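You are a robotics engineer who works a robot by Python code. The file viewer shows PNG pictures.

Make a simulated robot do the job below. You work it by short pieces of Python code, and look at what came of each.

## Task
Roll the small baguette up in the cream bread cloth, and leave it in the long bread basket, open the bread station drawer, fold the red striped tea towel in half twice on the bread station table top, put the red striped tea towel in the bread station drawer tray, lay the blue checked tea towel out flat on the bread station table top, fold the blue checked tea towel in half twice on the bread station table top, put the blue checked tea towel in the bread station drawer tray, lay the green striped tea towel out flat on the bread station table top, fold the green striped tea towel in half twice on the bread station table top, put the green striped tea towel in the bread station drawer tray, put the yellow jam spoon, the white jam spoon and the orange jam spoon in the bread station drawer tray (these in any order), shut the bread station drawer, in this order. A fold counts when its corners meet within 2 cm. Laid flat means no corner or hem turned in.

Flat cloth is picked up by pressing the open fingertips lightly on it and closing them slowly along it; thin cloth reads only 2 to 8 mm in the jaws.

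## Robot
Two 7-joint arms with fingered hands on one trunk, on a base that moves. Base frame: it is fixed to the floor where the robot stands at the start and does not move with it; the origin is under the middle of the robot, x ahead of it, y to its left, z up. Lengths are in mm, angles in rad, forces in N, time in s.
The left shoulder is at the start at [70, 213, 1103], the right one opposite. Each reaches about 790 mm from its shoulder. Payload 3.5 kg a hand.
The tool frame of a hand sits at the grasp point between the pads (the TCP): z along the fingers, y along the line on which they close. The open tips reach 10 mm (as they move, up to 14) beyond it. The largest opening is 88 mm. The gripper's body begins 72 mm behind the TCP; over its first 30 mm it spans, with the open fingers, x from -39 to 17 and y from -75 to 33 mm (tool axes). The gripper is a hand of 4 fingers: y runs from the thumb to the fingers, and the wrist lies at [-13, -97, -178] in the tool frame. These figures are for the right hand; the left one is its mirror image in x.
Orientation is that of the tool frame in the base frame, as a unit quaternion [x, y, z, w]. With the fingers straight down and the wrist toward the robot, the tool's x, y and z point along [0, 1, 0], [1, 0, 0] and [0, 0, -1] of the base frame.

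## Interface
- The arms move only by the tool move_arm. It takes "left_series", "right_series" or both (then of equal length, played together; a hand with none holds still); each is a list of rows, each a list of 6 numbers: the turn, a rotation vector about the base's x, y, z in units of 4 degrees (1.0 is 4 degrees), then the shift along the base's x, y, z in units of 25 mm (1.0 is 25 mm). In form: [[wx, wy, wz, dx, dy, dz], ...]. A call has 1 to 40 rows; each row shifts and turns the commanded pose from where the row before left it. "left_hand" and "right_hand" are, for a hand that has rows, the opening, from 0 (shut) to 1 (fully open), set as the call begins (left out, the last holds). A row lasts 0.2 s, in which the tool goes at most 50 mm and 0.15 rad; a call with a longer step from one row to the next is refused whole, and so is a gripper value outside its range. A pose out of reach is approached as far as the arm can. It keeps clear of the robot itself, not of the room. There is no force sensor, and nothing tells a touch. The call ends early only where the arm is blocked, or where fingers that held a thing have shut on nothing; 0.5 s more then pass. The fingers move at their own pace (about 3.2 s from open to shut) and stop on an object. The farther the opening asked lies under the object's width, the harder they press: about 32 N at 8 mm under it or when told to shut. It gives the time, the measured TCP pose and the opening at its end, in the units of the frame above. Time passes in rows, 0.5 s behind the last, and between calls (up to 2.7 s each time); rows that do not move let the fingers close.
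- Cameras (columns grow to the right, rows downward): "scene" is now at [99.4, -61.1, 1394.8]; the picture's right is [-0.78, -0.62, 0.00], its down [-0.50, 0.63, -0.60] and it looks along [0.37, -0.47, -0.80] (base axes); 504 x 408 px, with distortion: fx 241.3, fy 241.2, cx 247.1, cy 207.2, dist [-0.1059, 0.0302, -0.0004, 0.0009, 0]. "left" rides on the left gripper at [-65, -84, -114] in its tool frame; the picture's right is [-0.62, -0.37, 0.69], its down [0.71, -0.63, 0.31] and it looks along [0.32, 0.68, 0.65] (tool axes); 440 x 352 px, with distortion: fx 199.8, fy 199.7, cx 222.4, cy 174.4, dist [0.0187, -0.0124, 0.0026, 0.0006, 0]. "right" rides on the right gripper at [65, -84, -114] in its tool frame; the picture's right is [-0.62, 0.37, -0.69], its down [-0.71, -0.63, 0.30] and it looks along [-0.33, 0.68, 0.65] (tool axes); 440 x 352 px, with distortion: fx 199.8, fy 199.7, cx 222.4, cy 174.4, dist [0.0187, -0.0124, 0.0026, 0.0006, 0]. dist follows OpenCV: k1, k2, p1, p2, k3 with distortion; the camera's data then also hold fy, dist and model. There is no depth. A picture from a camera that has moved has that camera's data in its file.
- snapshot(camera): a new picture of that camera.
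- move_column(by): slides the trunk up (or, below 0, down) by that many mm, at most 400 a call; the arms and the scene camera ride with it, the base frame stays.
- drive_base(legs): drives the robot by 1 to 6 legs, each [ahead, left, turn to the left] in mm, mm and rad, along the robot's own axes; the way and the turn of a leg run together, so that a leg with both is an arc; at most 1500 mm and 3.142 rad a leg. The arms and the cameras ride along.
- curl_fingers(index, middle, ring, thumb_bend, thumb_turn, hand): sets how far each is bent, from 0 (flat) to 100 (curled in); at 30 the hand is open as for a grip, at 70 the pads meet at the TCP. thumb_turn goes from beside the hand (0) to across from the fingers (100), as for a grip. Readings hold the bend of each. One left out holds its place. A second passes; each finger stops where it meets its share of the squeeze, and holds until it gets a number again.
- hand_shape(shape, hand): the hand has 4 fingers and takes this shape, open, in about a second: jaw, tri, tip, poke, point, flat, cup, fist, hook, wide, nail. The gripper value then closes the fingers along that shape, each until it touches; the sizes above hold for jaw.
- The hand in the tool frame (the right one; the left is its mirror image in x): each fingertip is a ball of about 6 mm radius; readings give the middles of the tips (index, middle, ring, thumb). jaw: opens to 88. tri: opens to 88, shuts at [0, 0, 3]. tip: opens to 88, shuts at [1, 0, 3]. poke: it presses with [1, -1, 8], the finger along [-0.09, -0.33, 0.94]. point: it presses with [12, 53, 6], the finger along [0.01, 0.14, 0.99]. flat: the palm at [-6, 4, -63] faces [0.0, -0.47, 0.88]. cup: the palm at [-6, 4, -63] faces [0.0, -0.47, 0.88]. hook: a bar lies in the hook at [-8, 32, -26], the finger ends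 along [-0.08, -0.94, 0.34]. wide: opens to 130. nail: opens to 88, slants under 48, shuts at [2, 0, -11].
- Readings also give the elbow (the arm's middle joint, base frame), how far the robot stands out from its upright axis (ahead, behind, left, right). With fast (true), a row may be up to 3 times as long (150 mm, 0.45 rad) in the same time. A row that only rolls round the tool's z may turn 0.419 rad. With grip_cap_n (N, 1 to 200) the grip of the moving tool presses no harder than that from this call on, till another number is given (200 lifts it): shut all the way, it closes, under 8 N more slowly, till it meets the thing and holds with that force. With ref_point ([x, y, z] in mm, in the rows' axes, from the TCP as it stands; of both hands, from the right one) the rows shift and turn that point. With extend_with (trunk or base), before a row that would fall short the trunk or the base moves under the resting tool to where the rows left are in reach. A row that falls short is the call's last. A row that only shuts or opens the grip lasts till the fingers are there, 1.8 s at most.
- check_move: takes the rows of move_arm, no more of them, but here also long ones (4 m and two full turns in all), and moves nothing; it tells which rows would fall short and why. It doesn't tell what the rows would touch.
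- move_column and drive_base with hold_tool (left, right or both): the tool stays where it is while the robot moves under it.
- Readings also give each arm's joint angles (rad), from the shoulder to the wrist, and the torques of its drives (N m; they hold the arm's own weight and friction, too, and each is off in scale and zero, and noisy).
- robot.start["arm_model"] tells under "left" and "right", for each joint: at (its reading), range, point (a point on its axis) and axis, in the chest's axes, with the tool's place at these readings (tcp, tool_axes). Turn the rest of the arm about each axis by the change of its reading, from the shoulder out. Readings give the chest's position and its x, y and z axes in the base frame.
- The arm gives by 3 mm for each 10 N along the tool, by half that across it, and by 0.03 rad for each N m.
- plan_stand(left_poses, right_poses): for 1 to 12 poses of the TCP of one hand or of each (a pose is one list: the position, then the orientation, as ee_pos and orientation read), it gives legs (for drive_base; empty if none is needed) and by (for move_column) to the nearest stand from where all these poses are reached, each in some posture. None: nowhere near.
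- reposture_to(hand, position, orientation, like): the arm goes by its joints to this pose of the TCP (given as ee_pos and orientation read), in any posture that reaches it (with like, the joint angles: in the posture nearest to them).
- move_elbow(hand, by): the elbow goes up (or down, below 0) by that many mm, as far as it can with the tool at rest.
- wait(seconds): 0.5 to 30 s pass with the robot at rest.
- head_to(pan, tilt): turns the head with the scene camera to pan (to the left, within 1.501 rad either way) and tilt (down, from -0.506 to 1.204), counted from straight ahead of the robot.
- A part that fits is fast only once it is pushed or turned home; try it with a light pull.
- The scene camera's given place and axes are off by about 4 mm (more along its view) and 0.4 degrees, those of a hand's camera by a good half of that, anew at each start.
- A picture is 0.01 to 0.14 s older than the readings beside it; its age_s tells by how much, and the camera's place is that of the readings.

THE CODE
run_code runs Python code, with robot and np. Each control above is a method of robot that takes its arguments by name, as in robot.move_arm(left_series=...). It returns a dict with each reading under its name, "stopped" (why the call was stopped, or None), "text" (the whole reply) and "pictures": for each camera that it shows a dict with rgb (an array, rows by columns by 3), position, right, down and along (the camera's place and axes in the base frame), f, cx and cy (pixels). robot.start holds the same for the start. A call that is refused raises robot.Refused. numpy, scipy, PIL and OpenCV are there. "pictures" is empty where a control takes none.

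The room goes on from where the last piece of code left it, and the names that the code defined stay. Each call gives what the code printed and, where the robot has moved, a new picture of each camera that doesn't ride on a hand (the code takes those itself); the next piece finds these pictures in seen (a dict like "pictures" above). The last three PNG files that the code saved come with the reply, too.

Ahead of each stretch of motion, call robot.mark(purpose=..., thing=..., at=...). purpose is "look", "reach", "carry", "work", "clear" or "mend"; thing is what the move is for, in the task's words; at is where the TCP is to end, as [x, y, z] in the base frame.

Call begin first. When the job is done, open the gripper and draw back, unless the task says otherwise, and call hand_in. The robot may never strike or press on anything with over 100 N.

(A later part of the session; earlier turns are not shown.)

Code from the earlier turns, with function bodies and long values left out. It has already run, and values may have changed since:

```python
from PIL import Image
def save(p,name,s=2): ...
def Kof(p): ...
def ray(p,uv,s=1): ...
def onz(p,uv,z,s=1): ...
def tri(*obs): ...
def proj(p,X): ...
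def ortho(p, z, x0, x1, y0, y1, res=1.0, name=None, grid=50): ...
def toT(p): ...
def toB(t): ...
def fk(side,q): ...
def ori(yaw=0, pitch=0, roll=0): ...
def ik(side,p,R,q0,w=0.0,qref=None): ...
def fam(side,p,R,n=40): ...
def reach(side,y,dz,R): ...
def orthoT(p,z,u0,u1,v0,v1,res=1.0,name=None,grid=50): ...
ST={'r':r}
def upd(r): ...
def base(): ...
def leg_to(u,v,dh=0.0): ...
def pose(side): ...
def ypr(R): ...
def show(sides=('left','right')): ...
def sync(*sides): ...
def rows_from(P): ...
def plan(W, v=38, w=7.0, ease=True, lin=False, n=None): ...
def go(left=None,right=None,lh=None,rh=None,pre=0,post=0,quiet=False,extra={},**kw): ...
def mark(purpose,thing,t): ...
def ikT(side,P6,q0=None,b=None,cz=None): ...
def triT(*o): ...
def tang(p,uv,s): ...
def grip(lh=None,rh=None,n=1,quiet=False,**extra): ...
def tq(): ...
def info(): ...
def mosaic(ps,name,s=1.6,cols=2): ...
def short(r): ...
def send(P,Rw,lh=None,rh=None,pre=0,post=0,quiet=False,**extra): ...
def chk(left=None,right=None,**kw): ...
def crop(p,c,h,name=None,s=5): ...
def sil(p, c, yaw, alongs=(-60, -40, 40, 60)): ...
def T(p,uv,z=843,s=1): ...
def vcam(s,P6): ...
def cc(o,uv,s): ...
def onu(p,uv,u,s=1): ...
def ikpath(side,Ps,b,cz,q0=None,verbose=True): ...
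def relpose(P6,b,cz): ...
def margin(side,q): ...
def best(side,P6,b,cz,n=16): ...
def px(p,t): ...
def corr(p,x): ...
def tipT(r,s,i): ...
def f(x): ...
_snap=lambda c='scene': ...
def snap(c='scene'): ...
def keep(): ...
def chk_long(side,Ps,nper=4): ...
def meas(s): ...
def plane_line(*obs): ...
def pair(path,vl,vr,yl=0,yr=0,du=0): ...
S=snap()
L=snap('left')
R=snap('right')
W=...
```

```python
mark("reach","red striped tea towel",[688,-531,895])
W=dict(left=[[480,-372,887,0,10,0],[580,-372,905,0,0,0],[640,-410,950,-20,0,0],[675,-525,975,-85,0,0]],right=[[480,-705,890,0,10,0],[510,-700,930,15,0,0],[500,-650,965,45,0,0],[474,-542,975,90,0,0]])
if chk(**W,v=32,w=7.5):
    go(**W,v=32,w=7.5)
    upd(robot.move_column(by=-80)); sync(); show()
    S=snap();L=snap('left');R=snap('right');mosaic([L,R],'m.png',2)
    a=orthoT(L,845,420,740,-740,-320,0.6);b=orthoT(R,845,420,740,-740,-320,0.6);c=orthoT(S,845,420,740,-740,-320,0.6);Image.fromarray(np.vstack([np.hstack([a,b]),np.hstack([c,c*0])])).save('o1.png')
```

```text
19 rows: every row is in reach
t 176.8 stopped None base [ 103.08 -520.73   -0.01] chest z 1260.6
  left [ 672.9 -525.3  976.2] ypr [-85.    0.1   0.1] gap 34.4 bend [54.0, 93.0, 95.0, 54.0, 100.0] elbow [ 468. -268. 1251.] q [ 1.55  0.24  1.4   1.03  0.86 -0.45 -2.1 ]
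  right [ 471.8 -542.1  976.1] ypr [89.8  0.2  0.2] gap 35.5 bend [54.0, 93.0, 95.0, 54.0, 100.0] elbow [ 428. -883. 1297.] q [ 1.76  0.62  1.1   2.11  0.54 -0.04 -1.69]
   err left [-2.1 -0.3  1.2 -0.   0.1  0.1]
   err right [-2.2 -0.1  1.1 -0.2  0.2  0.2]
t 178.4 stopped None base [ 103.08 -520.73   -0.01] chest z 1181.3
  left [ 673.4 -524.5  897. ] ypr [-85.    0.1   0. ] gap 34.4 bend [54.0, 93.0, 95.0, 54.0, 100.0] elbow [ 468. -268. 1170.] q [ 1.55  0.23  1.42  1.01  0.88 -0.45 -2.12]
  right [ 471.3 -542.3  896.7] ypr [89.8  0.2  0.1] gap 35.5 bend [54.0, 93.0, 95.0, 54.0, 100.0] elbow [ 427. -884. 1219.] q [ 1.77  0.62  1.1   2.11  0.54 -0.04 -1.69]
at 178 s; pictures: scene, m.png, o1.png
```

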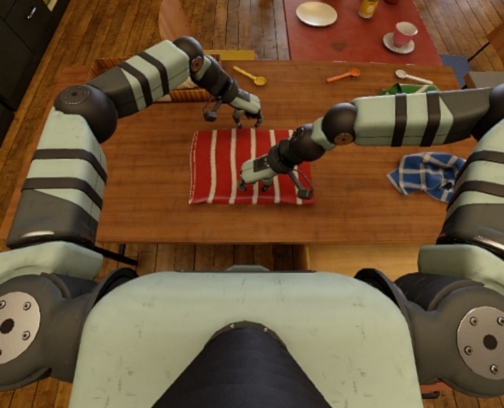

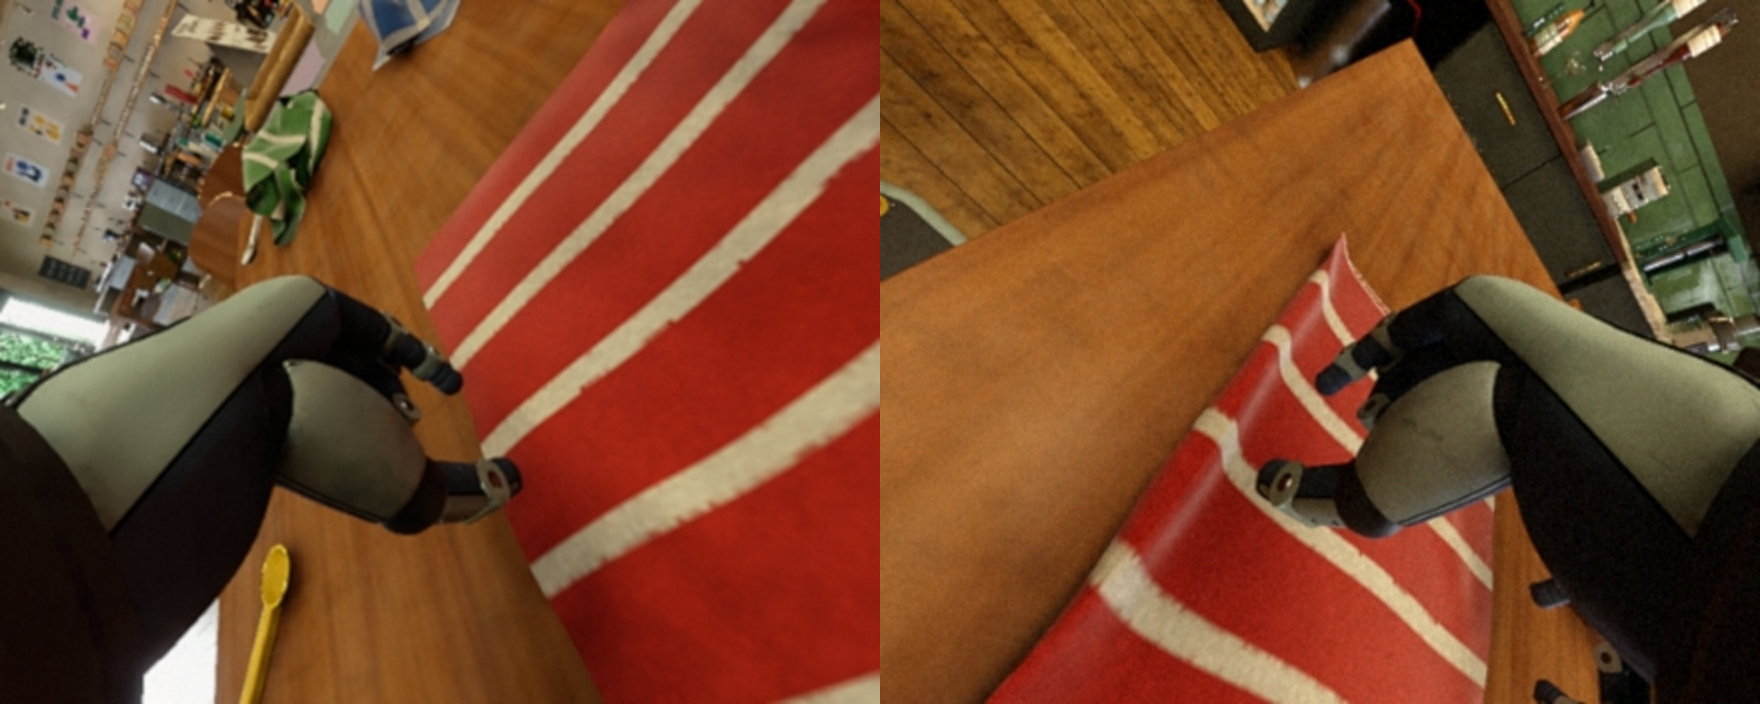

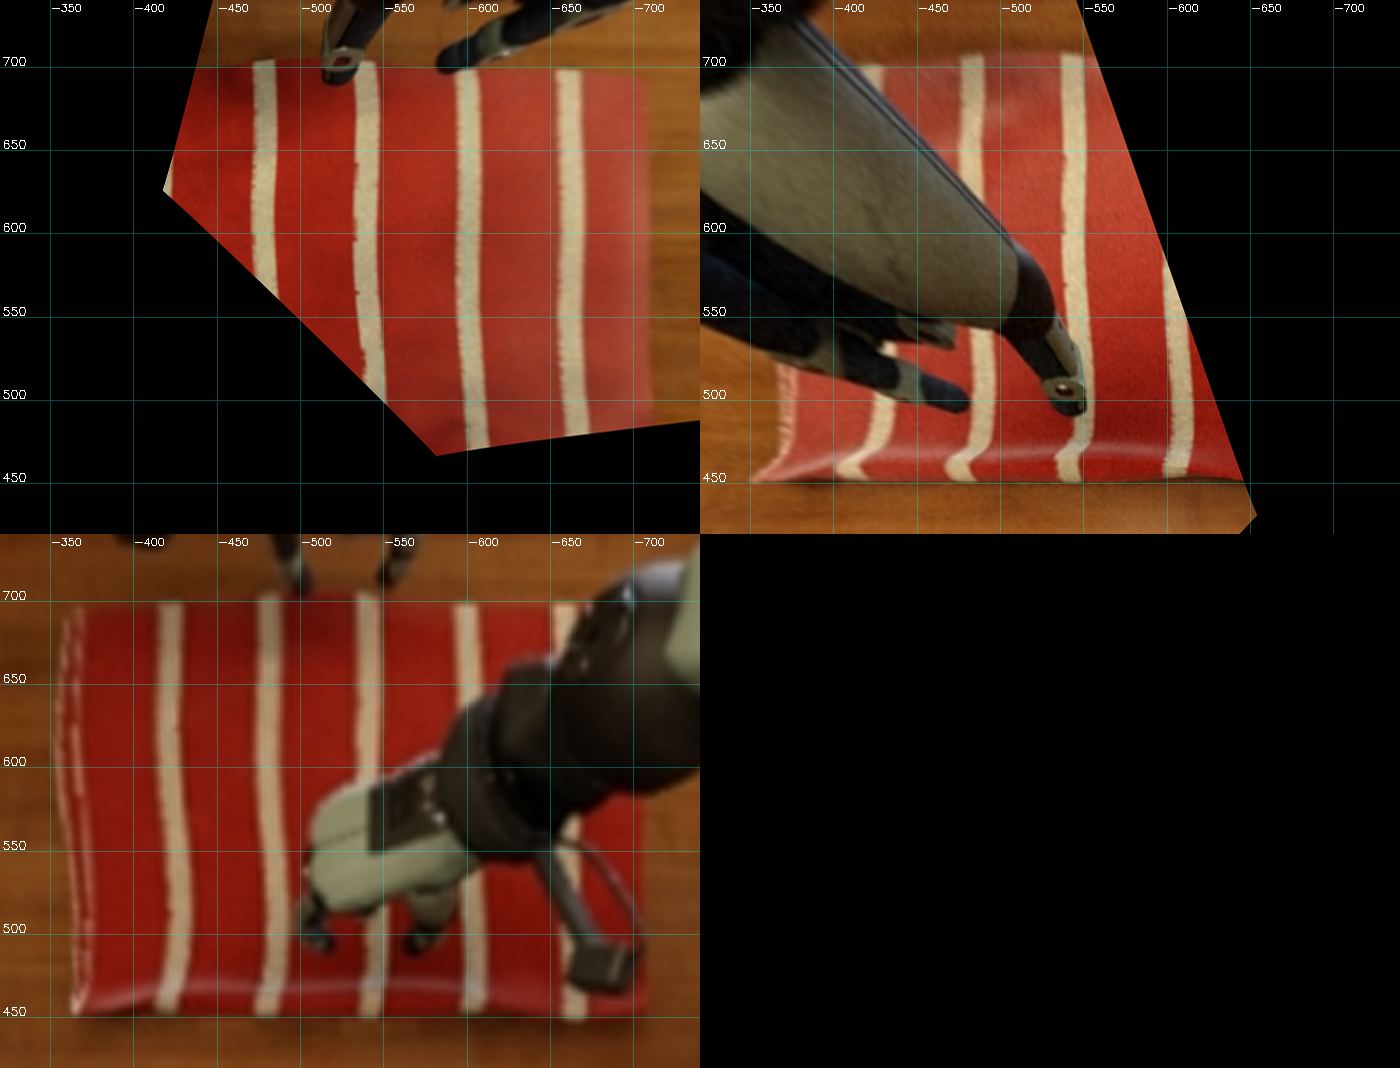

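```python
go(left=[[675,-531,870,-89,0,0],[675,-531,850,-89,0,0]],right=[[478,-537,870,91,0,0],[478,-537,849.5,91,0,0]],lh=0.45,rh=0.45,v=14)
mark("work","red striped tea towel",[675,-531,1030])
grip(lh=0,rh=0,grip_cap_n=200)
L7=snap('left');R7=snap('right')
go(left=[[675,-531,890,-89,0,0]],right=[[478,-537,890,91,0,0]],v=18)
L8=snap('left');R8=snap('right')
mosaic([L7,R7,L8,R8],'m.png')
S=snap();orthoT(S,845,380,800,-780,-300,0.5,'o1.png');
```

```text
t 179.9 stopped None base [ 103.08 -520.73   -0.01] chest z 1181.6
  left [ 675.1 -532.2  853.7] ypr [-89.    0.1   0. ] gap 39.7 bend [52.0, 93.0, 95.0, 53.0, 100.0] elbow [ 469. -300. 1149.] q [ 1.48  0.12  1.3   0.82  0.8  -0.57 -2.21]
  right [ 477.3 -536.6  850.5] ypr [91.4 -0.3 -0.1] gap 39.9 bend [52.0, 93.0, 95.0, 51.0, 100.0] elbow [ 439. -866. 1192.] q [ 1.67  0.55  1.04  2.    0.47 -0.02 -1.8 ]
   err left [ 0.1 -1.2  3.7 -0.   0.1  0. ]
   err right [-0.7  0.4  1.   0.4 -0.3 -0.1]
t 183.0 stopped None base [ 103.08 -520.73   -0.01] chest z 1181.3
  left [ 675.1 -532.4  852.7] ypr [-89.    0.2  -0.1] gap 6.5 bend [71.0, 100.0, 100.0, 65.0, 100.0] elbow [ 470. -300. 1148.] q [ 1.48  0.12  1.3   0.83  0.79 -0.56 -2.21]
  right [ 478.2 -536.9  849.6] ypr [91.4 -0.3 -0.1] gap 0.0 bend [72.0, 97.0, 99.0, 64.0, 100.0] elbow [ 440. -866. 1192.] q [ 1.67  0.55  1.04  2.    0.47 -0.02 -1.8 ]
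   tips [[-1.4, 4.2, 0.9], [7.4, -3.2, -47.5], [20.3, -4.8, -54.3], [-0.4, -7.4, 0.6]] err [ 0.1 -1.4  2.7 -0.   0.2 -0.1]
   tips [[2.5, -2.8, 0.5], [-6.3, -3.4, -44.7], [-21.3, -6.4, -51.3], [-3.0, -10.1, 0.2]] err [ 0.2  0.1  0.1  0.4 -0.3 -0.1]
t 184.5 stopped None base [ 103.08 -520.73   -0.01] chest z 1180.6
  left [ 675.5 -531.   888.6] ypr [-88.9   0.   -0.3] gap 4.4 bend [71.0, 100.0, 100.0, 66.0, 100.0] elbow [ 471. -288. 1171.] q [ 1.56  0.16  1.33  0.91  0.84 -0.56 -2.16]
  right [ 478.1 -537.3  889.3] ypr [91.3 -0.2  0.1] gap 0.0 bend [80.0, 100.0, 100.0, 82.0, 100.0] elbow [ 433. -874. 1216.] q [ 1.76  0.58  1.09  2.06  0.53 -0.06 -1.72]
   err left [ 0.5 -0.  -1.4  0.1  0.  -0.3]
   err right [ 0.1 -0.3 -0.7  0.3 -0.2  0.1]
at 185 s; pictures: scene, m.png, o1.png
```

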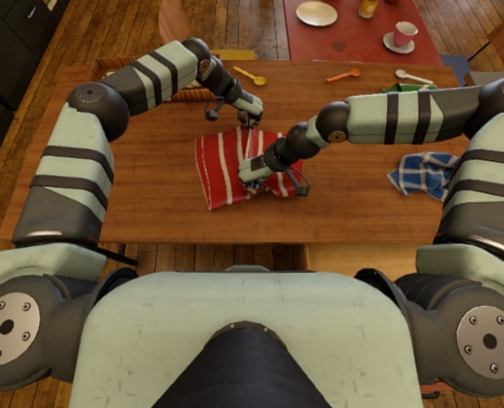

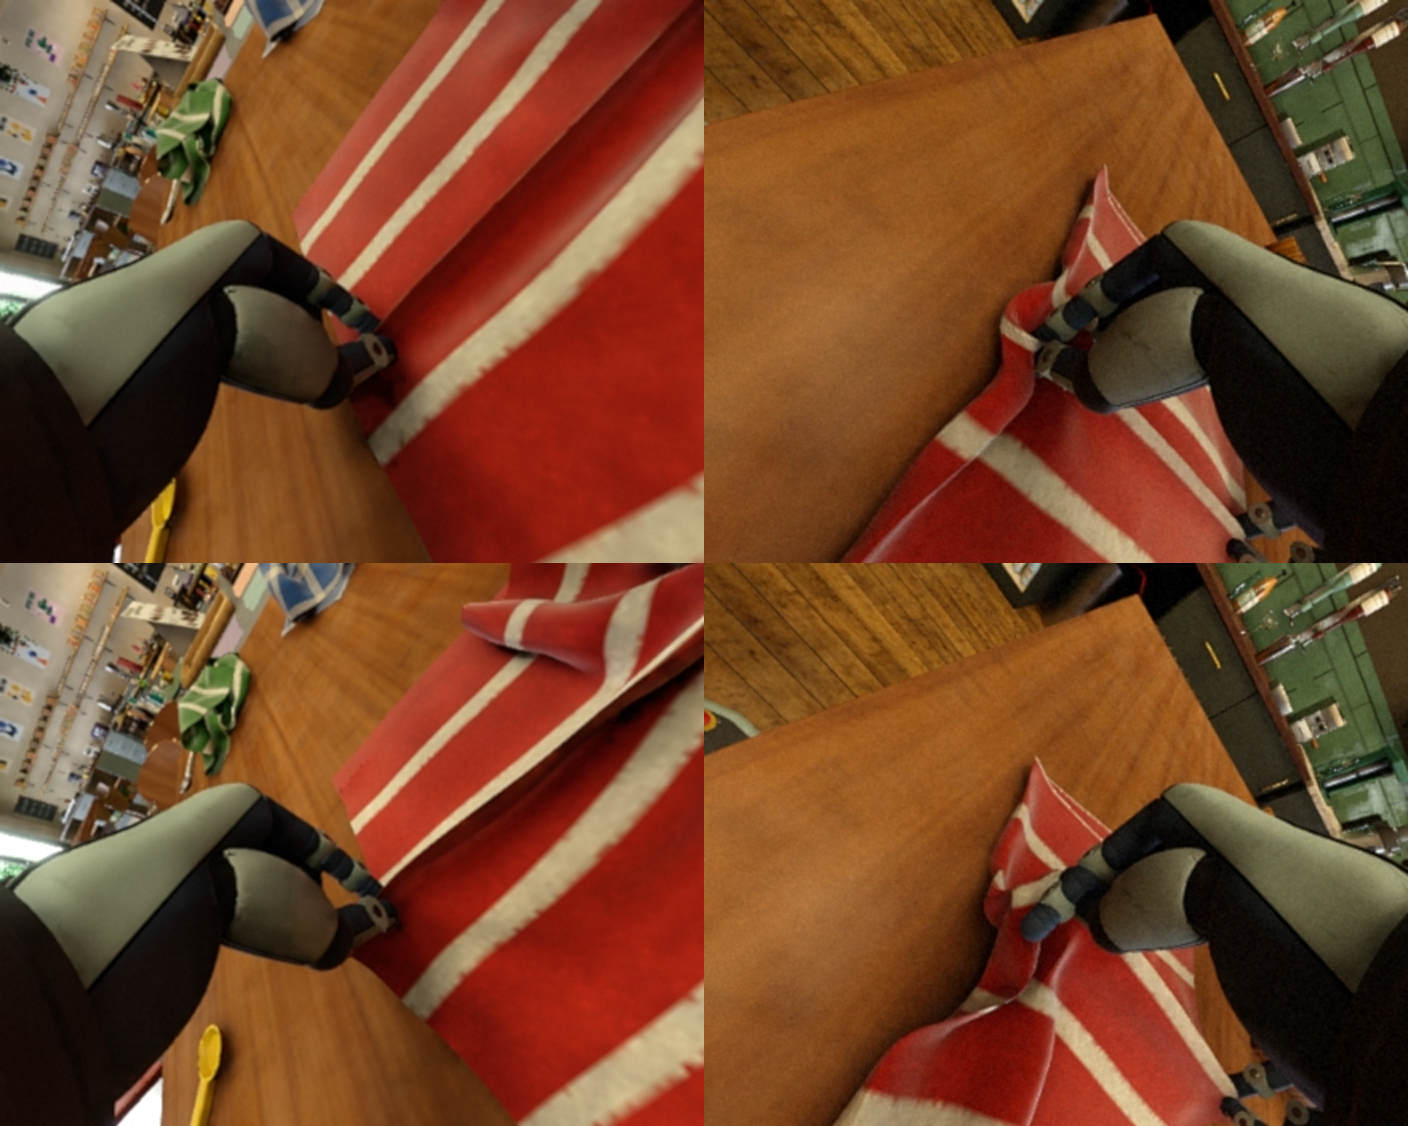

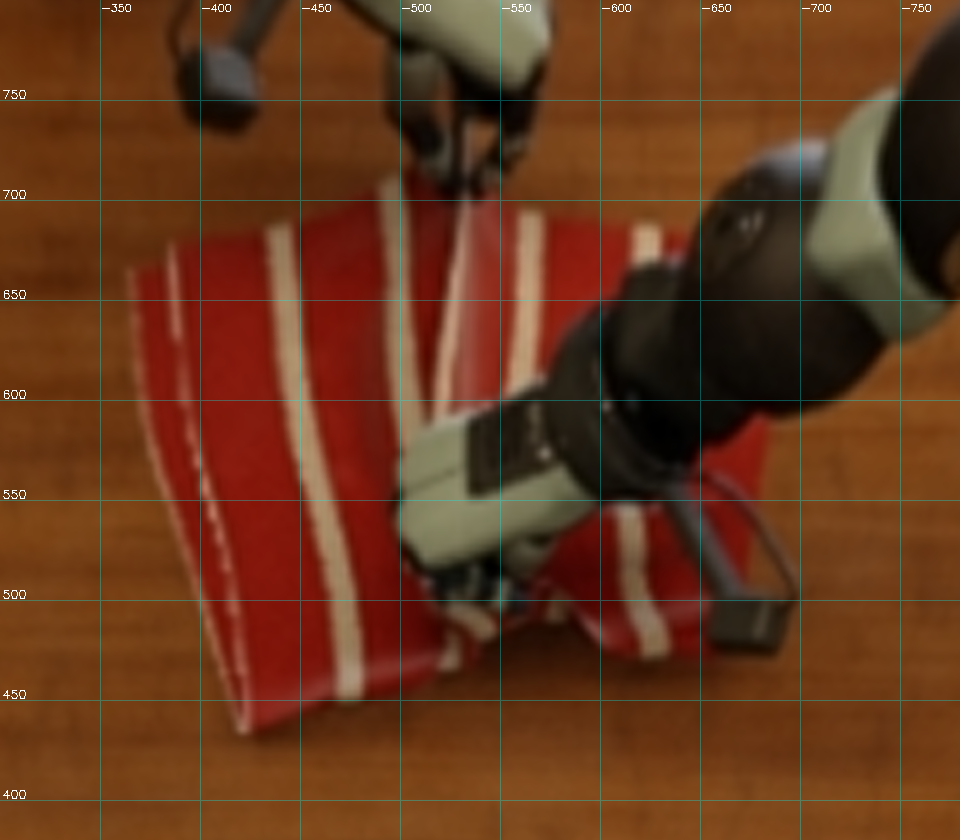

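```python
orthoT(L8,845,440,760,-780,-400,0.4,'o1.png',grid=50); save(L8,'a.png',3); save(R8,'b.png',3)
```

```text
at 185 s; pictures: o1.png, a.png, b.png
```

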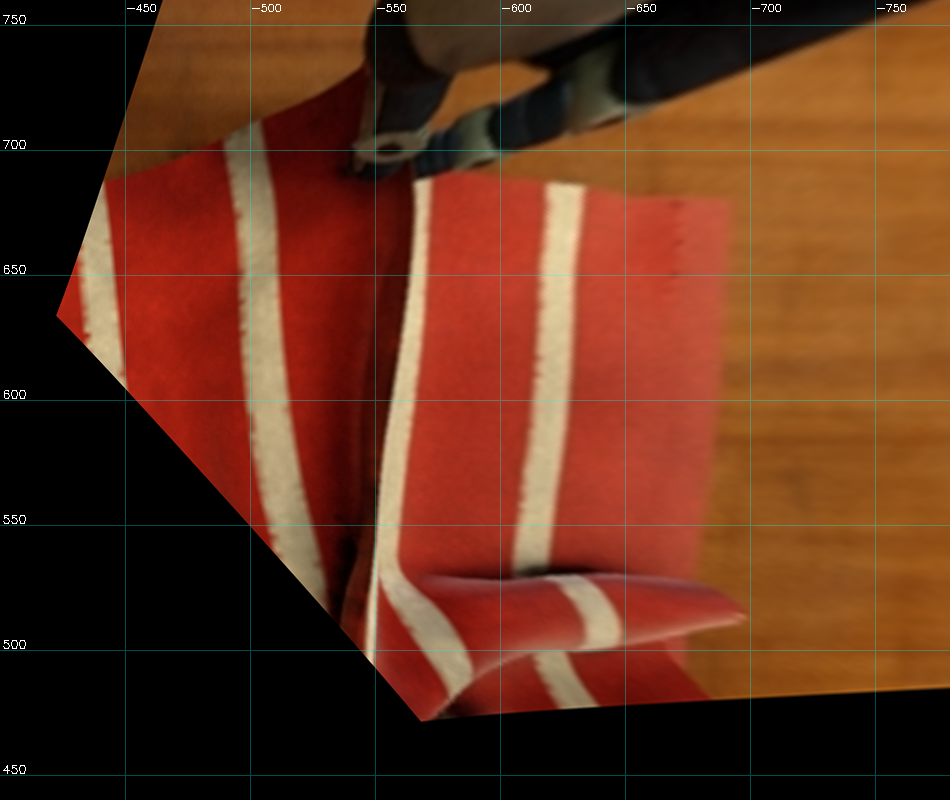

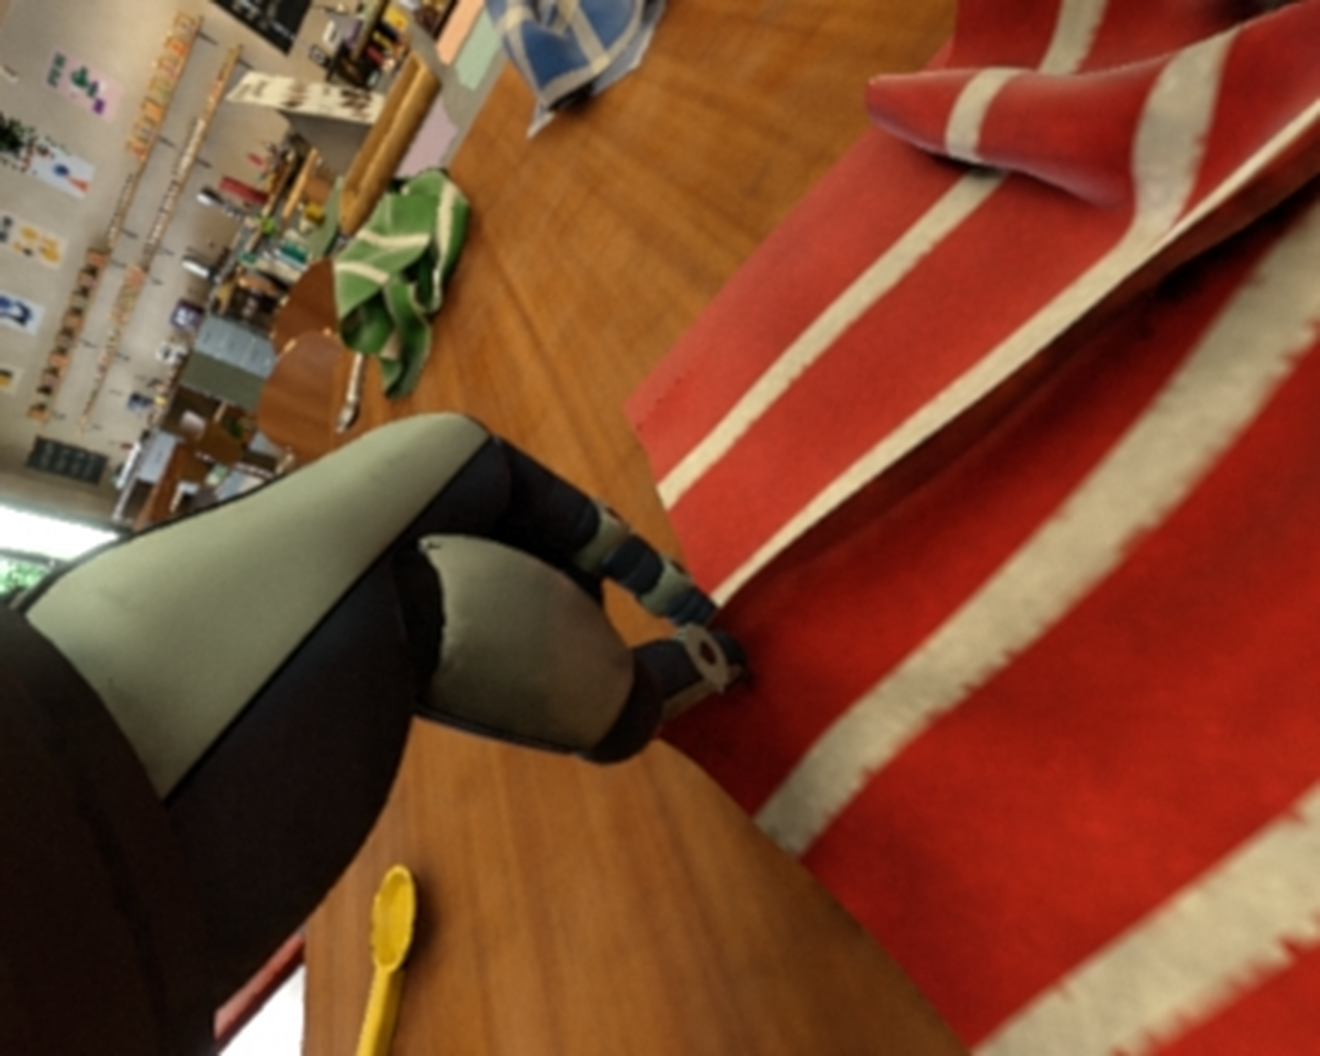

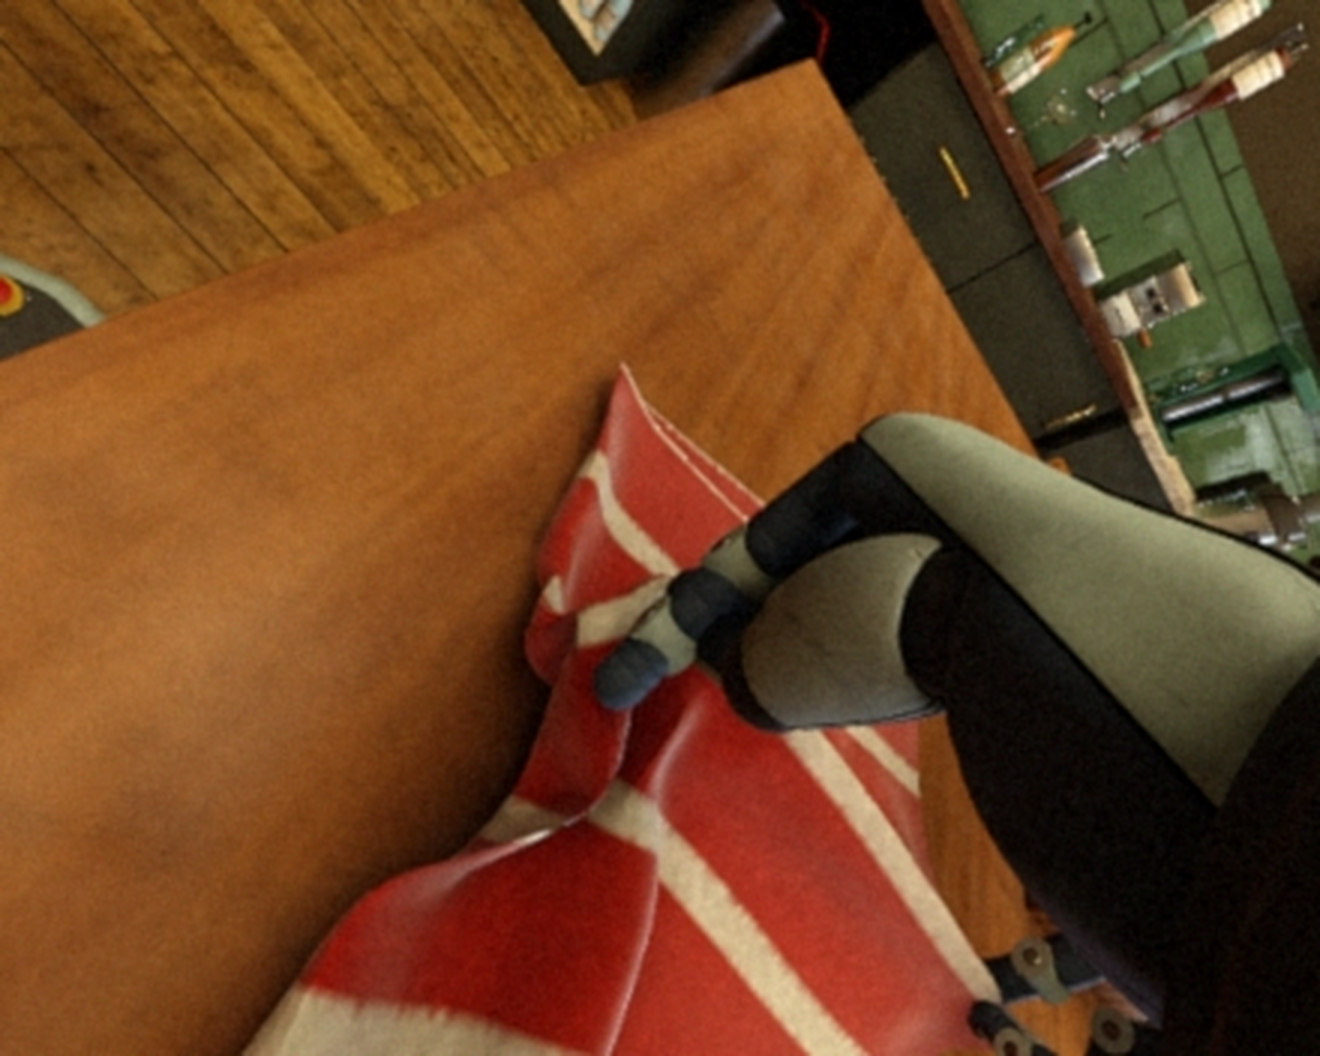

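```python
mark("mend","red striped tea towel",[675,-531,853])
grip(rh=0.12,quiet=True,grip_cap_n=25)
print(ST['r']['right_bend'])
go(left=[[675,-531,852,-89,0,0]],right=[[476,-537,851,91,0,0]],v=15,quiet=True)
grip(lh=0.5,rh=0.6,grip_cap_n=25)
go(left=[[675,-515,880,-89,0,0],[640,-430,930,-89,0,0]],right=[[476,-550,880,91,0,0],[490,-670,930,91,0,0]],v=28)
S=snap();L=snap('left');R=snap('right');mosaic([L,R],'m.png',2)
orthoT(S,845,380,800,-780,-300,0.5,'o1.png');
```

```text
[71.0, 94.0, 96.0, 65.0, 100.0]
t 189.1 stopped None base [ 103.08 -520.73   -0.01] chest z 1180.8
  left [ 674.8 -530.8  851.5] ypr [-88.9  -0.1  -0.2] gap 29.2 bend [71.0, 95.0, 97.0, 62.0, 100.0] elbow [ 469. -298. 1150.] q [ 1.49  0.13  1.28  0.84  0.78 -0.57 -2.18]
  right [ 475.6 -536.4  850.4] ypr [91.4 -0.1 -0. ] gap 26.7 bend [72.0, 95.0, 97.0, 62.0, 100.0] elbow [ 438. -867. 1192.] q [ 1.67  0.55  1.04  2.01  0.47 -0.01 -1.8 ]
   tips [[-1.5, 7.2, -0.5], [7.7, -2.7, -42.9], [21.7, -5.7, -49.0], [-0.4, -8.0, -2.1]] err [-0.2  0.2 -0.5  0.1 -0.1 -0.2]
   tips [[3.2, 5.9, -1.9], [-6.8, -3.7, -42.6], [-20.5, -6.6, -48.7], [1.4, -6.7, -0.8]] err [-0.4  0.6 -0.6  0.4 -0.1 -0. ]
t 191.5 stopped None base [ 103.08 -520.73   -0.01] chest z 1181.2
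  left [ 639.  -430.5  928.5] ypr [-88.9   0.   -0.2] gap 13.7 bend [63.0, 94.0, 96.0, 64.0, 100.0] elbow [ 440. -177. 1192.] q [ 1.63  0.56  1.42  1.34  0.95 -0.5  -2.18]
  right [ 490.  -670.3  929.4] ypr [91.3  0.1  0.2] gap 50.4 bend [46.0, 93.0, 95.0, 48.0, 100.0] elbow [ 348. -968. 1237.] q [ 1.97  0.99  0.98  2.11  0.66 -0.36 -1.98]
   err left [-1.  -0.5 -1.5  0.1  0.  -0.2]
   err right [-0.  -0.3 -0.6  0.3  0.1  0.2]
at 192 s; pictures: scene, m.png, o1.png
```

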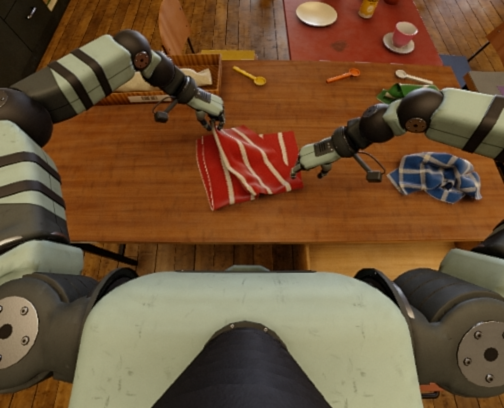

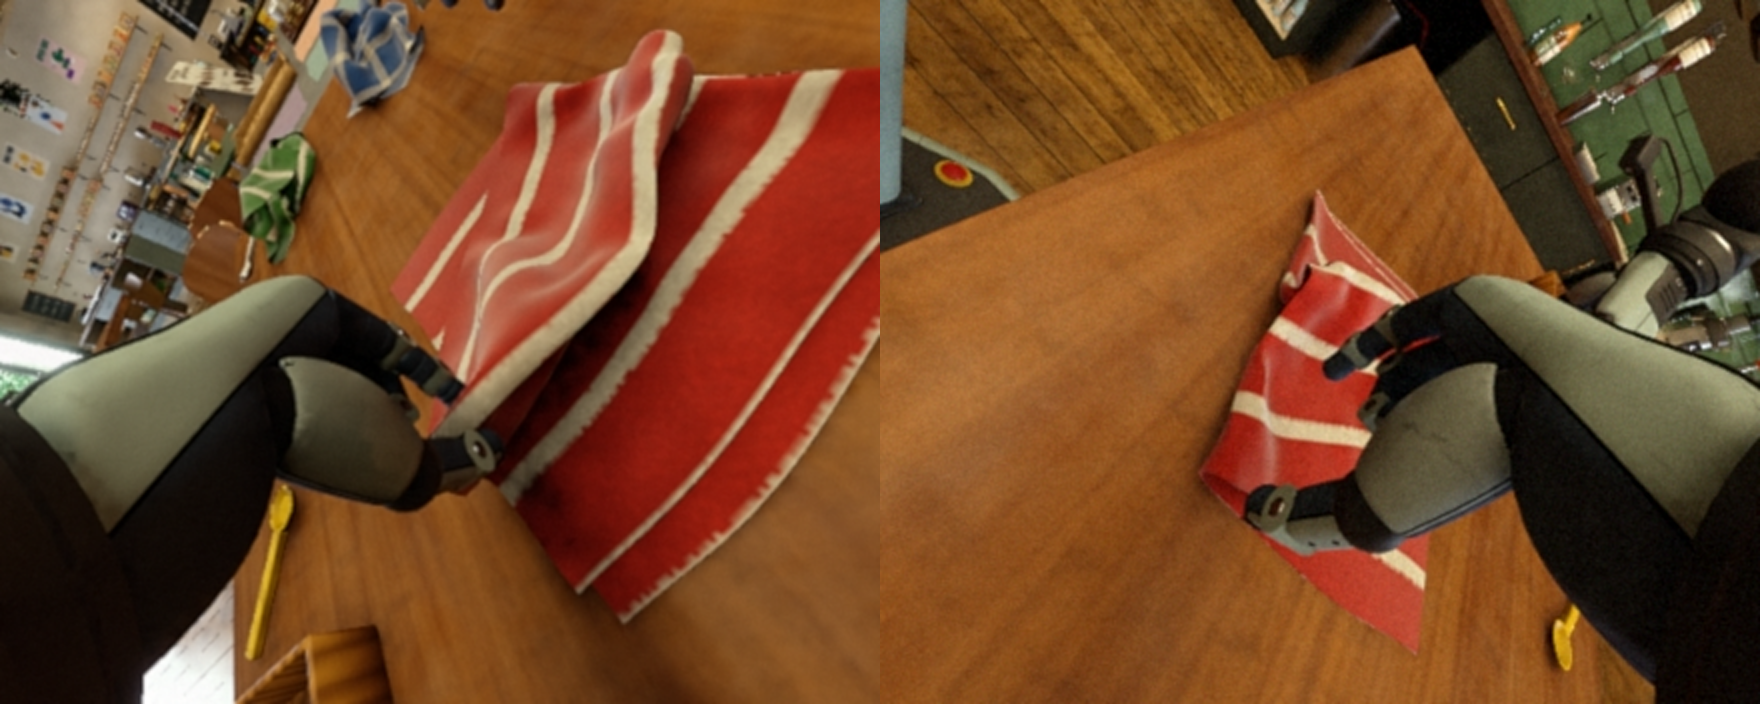

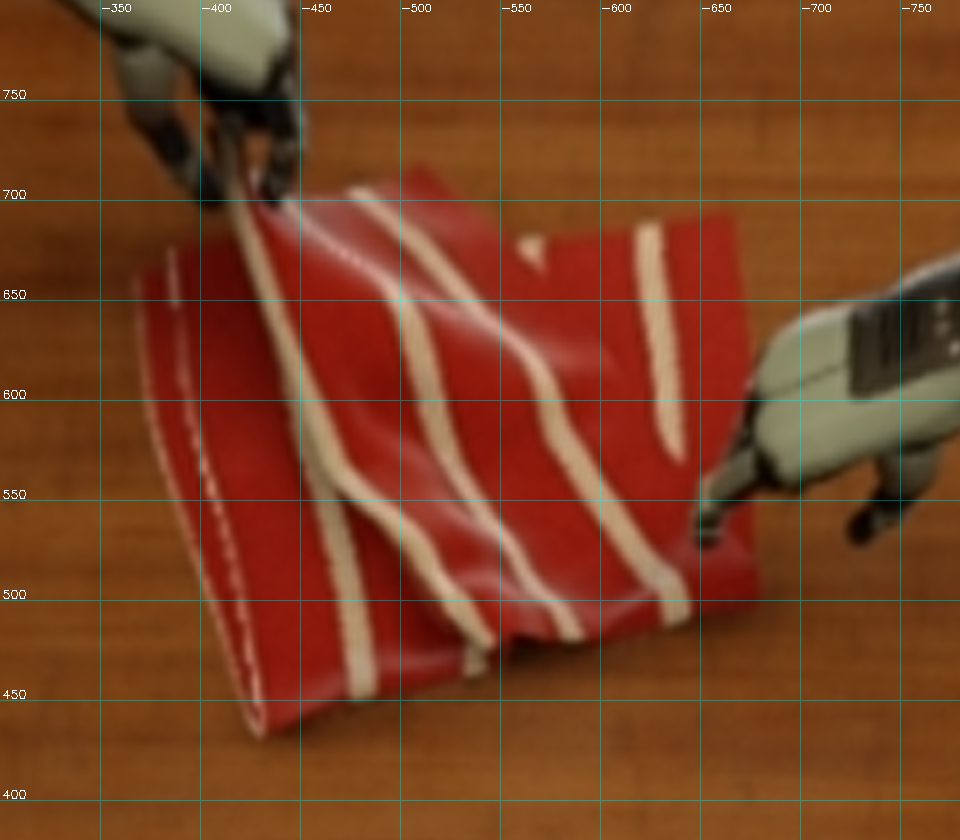

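```python
print(ST['r']['left_fingertips'],ST['r']['left_bend'])
L=snap('left');crop(L,(230,215),55,'c.png',9); crop(S,(215,125),35,'b.png',12);
```

```text
[[-0.1, 13.3, 3.5], [6.5, -2.7, -40.7], [20.9, -5.8, -47.8], [0.1, -12.6, 2.4]] [63.0, 94.0, 96.0, 64.0, 100.0]
at 192 s; pictures: c.png, b.png
```

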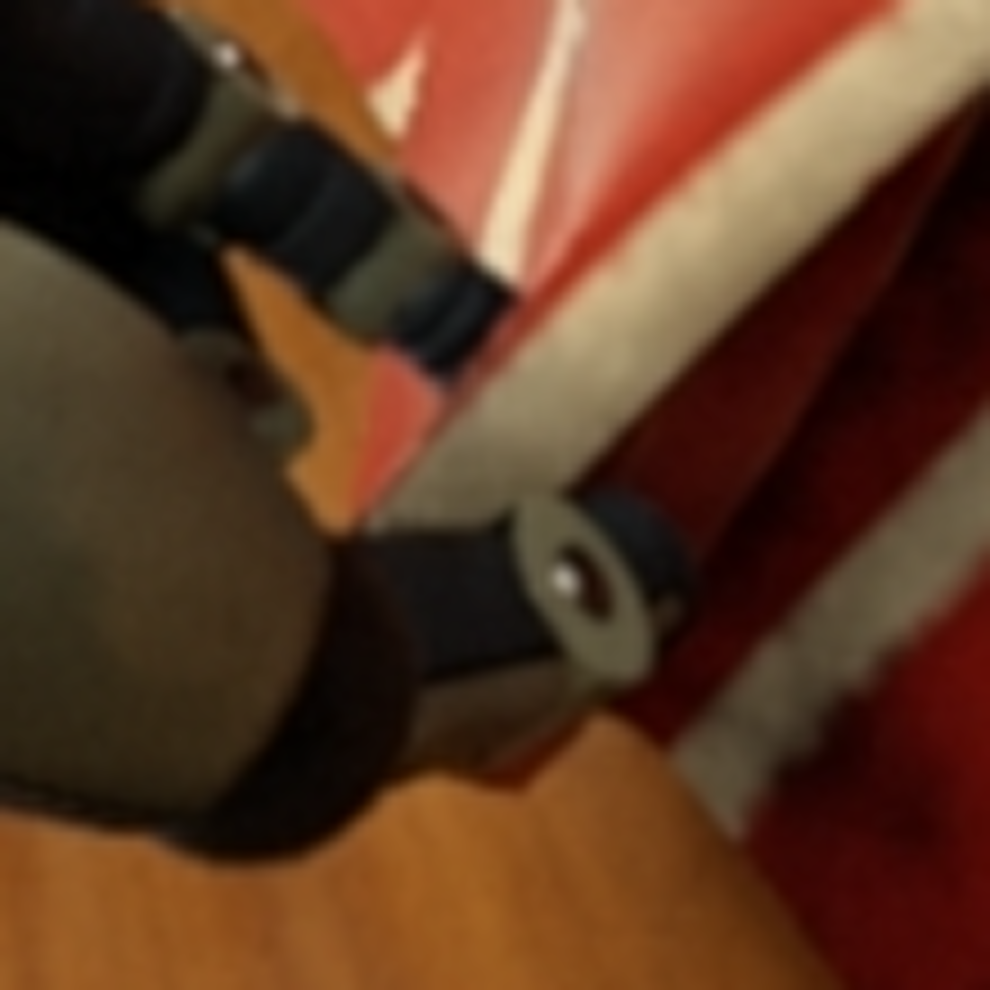

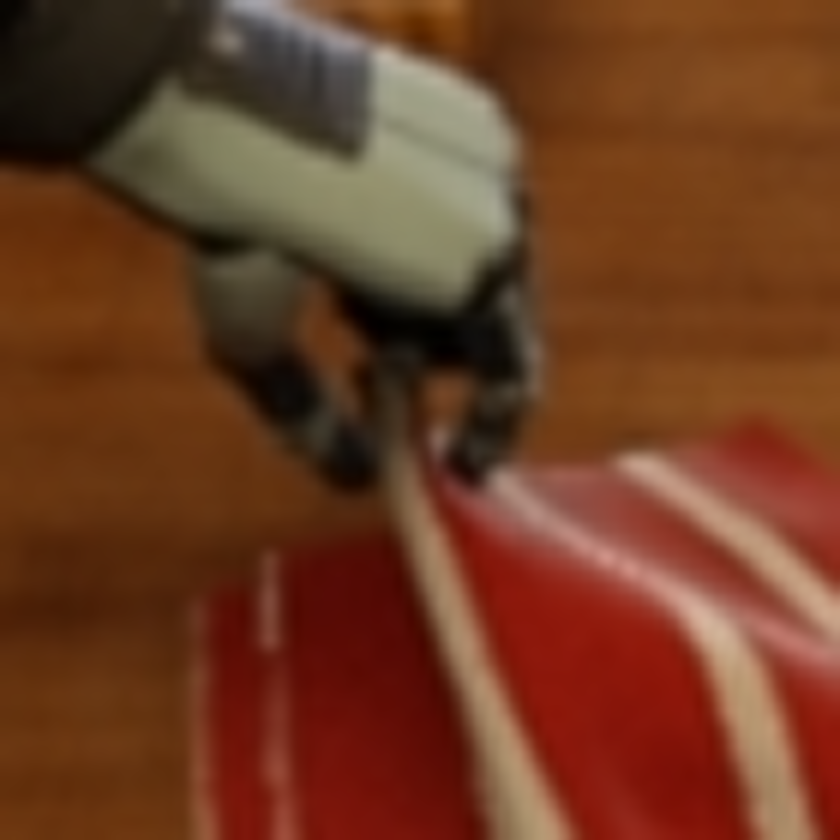

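```python
go(left=[[670,-520,890,-89,0,0]],v=28,quiet=True)
grip(lh=0.55)
S=snap();L=snap('left');R=snap('right');mosaic([L,R],'m.png',2)
orthoT(S,845,380,800,-780,-300,0.5,'o1.png');
```

```text
t 194.2 stopped None base [ 103.08 -520.73   -0.01] chest z 1181.1
  left [ 669.1 -520.8  888.9] ypr [-88.9   0.   -0.2] gap 48.3 bend [47.0, 93.0, 95.0, 50.0, 100.0] elbow [ 469. -272. 1172.] q [ 1.56  0.22  1.34  0.99  0.84 -0.53 -2.15]
   tips [[0.6, 30.0, 4.1], [7.0, -3.8, -39.9], [21.2, -5.8, -47.0], [-0.5, -30.6, 2.4]] err [-0.9 -0.8 -1.1  0.1  0.  -0.2]
at 194 s; pictures: scene, m.png, o1.png
```

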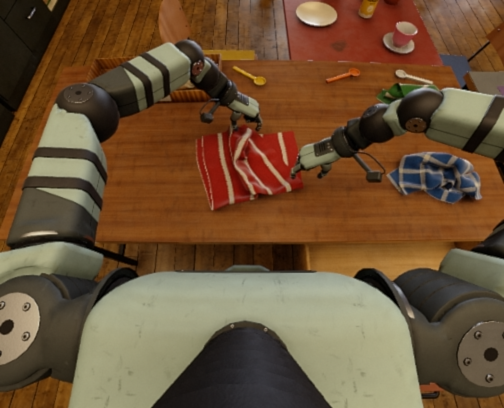

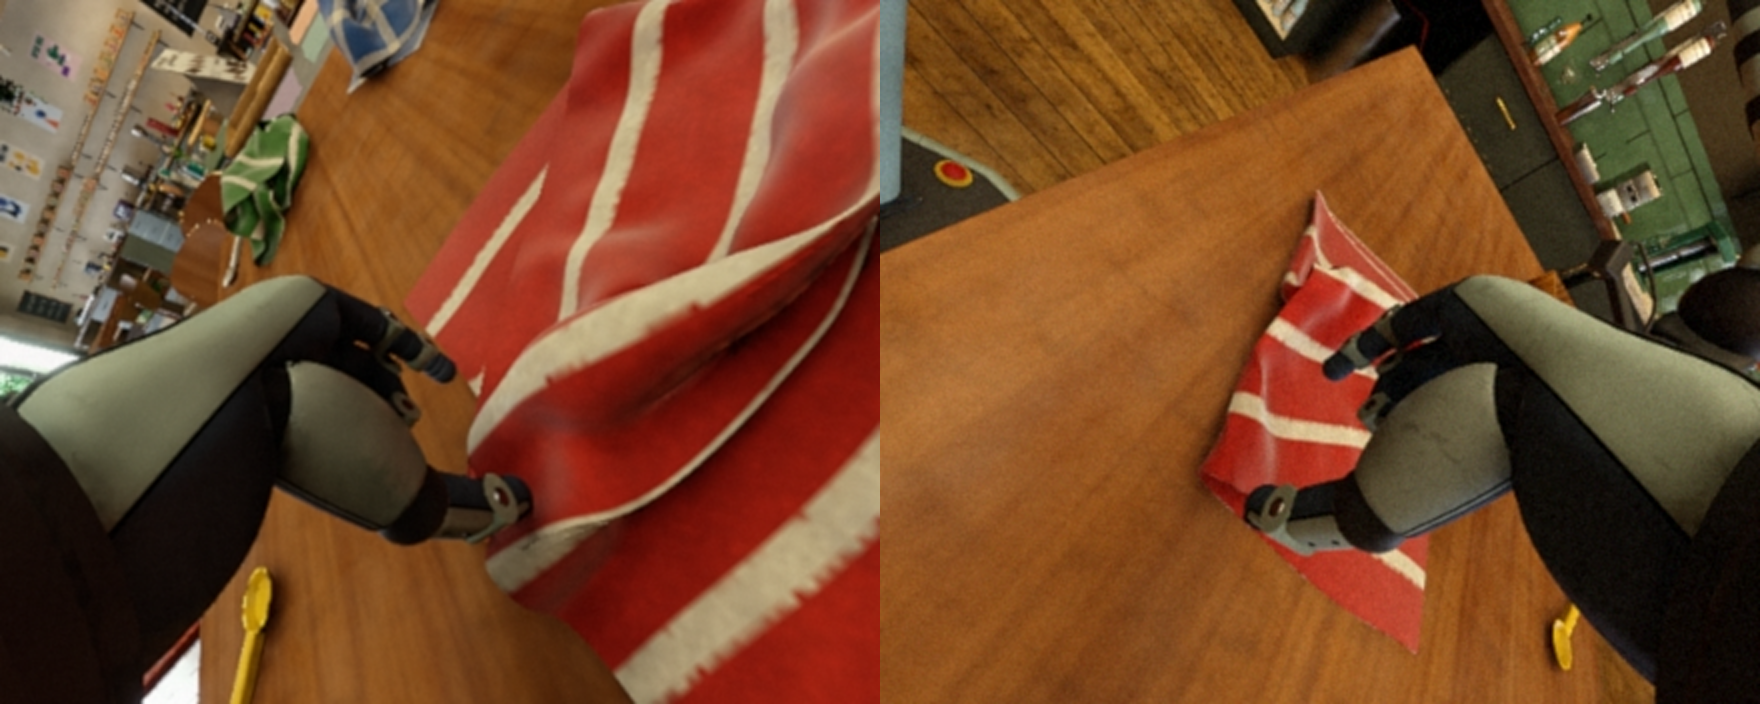

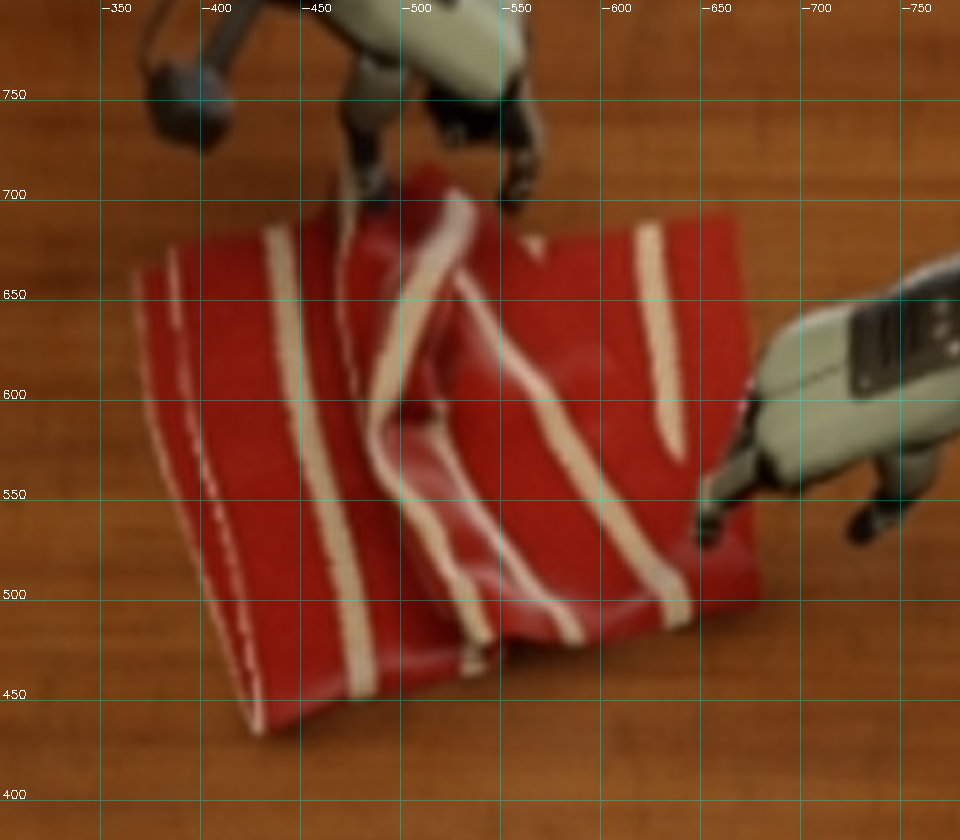

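```python
mark("mend","red striped tea towel",[451,-450,850])
W=dict(left=[[660,-525,925,-89,0,0],[540,-480,925,-78,0,0],[456,-450,882,-72,0,0]],right=[[495,-665,925,95,0,0],[500,-656,905,100,0,0],[503,-652,882,103,0,0]])
if chk(**W,v=30):
    go(**W,lh=0.38,rh=0.38,v=30)
    S=snap();L=snap('left');R=snap('right');mosaic([L,R],'m.png',2)
    a=orthoT(L,848,400,560,-730,-380,0.4);b=orthoT(R,848,400,560,-730,-380,0.4);Image.fromarray(np.vstack([a,b])).save('o1.png')
```

```text
10 rows: every row is in reach
t 197.3 stopped None base [ 103.08 -520.73   -0.01] chest z 1181.2
  left [ 456.1 -450.3  881.3] ypr [-71.8  -0.    0. ] gap 34.0 bend [54.0, 93.0, 95.0, 54.0, 100.0] elbow [ 377.  -95. 1141.] q [ 1.38  0.9   1.5   2.3   0.82  0.27 -1.61]
  right [ 503.2 -651.8  881.6] ypr [103.2  -0.1  -0.3] gap 34.6 bend [55.0, 93.0, 95.0, 54.0, 100.0] elbow [ 391. -931. 1221.] q [ 1.83  0.81  0.96  1.92  0.6  -0.43 -2.19]
   err left [ 0.1 -0.3 -0.7  0.2 -0.   0. ]
   err right [ 0.2  0.2 -0.4  0.2 -0.1 -0.3]
at 197 s; pictures: scene, m.png, o1.png
```

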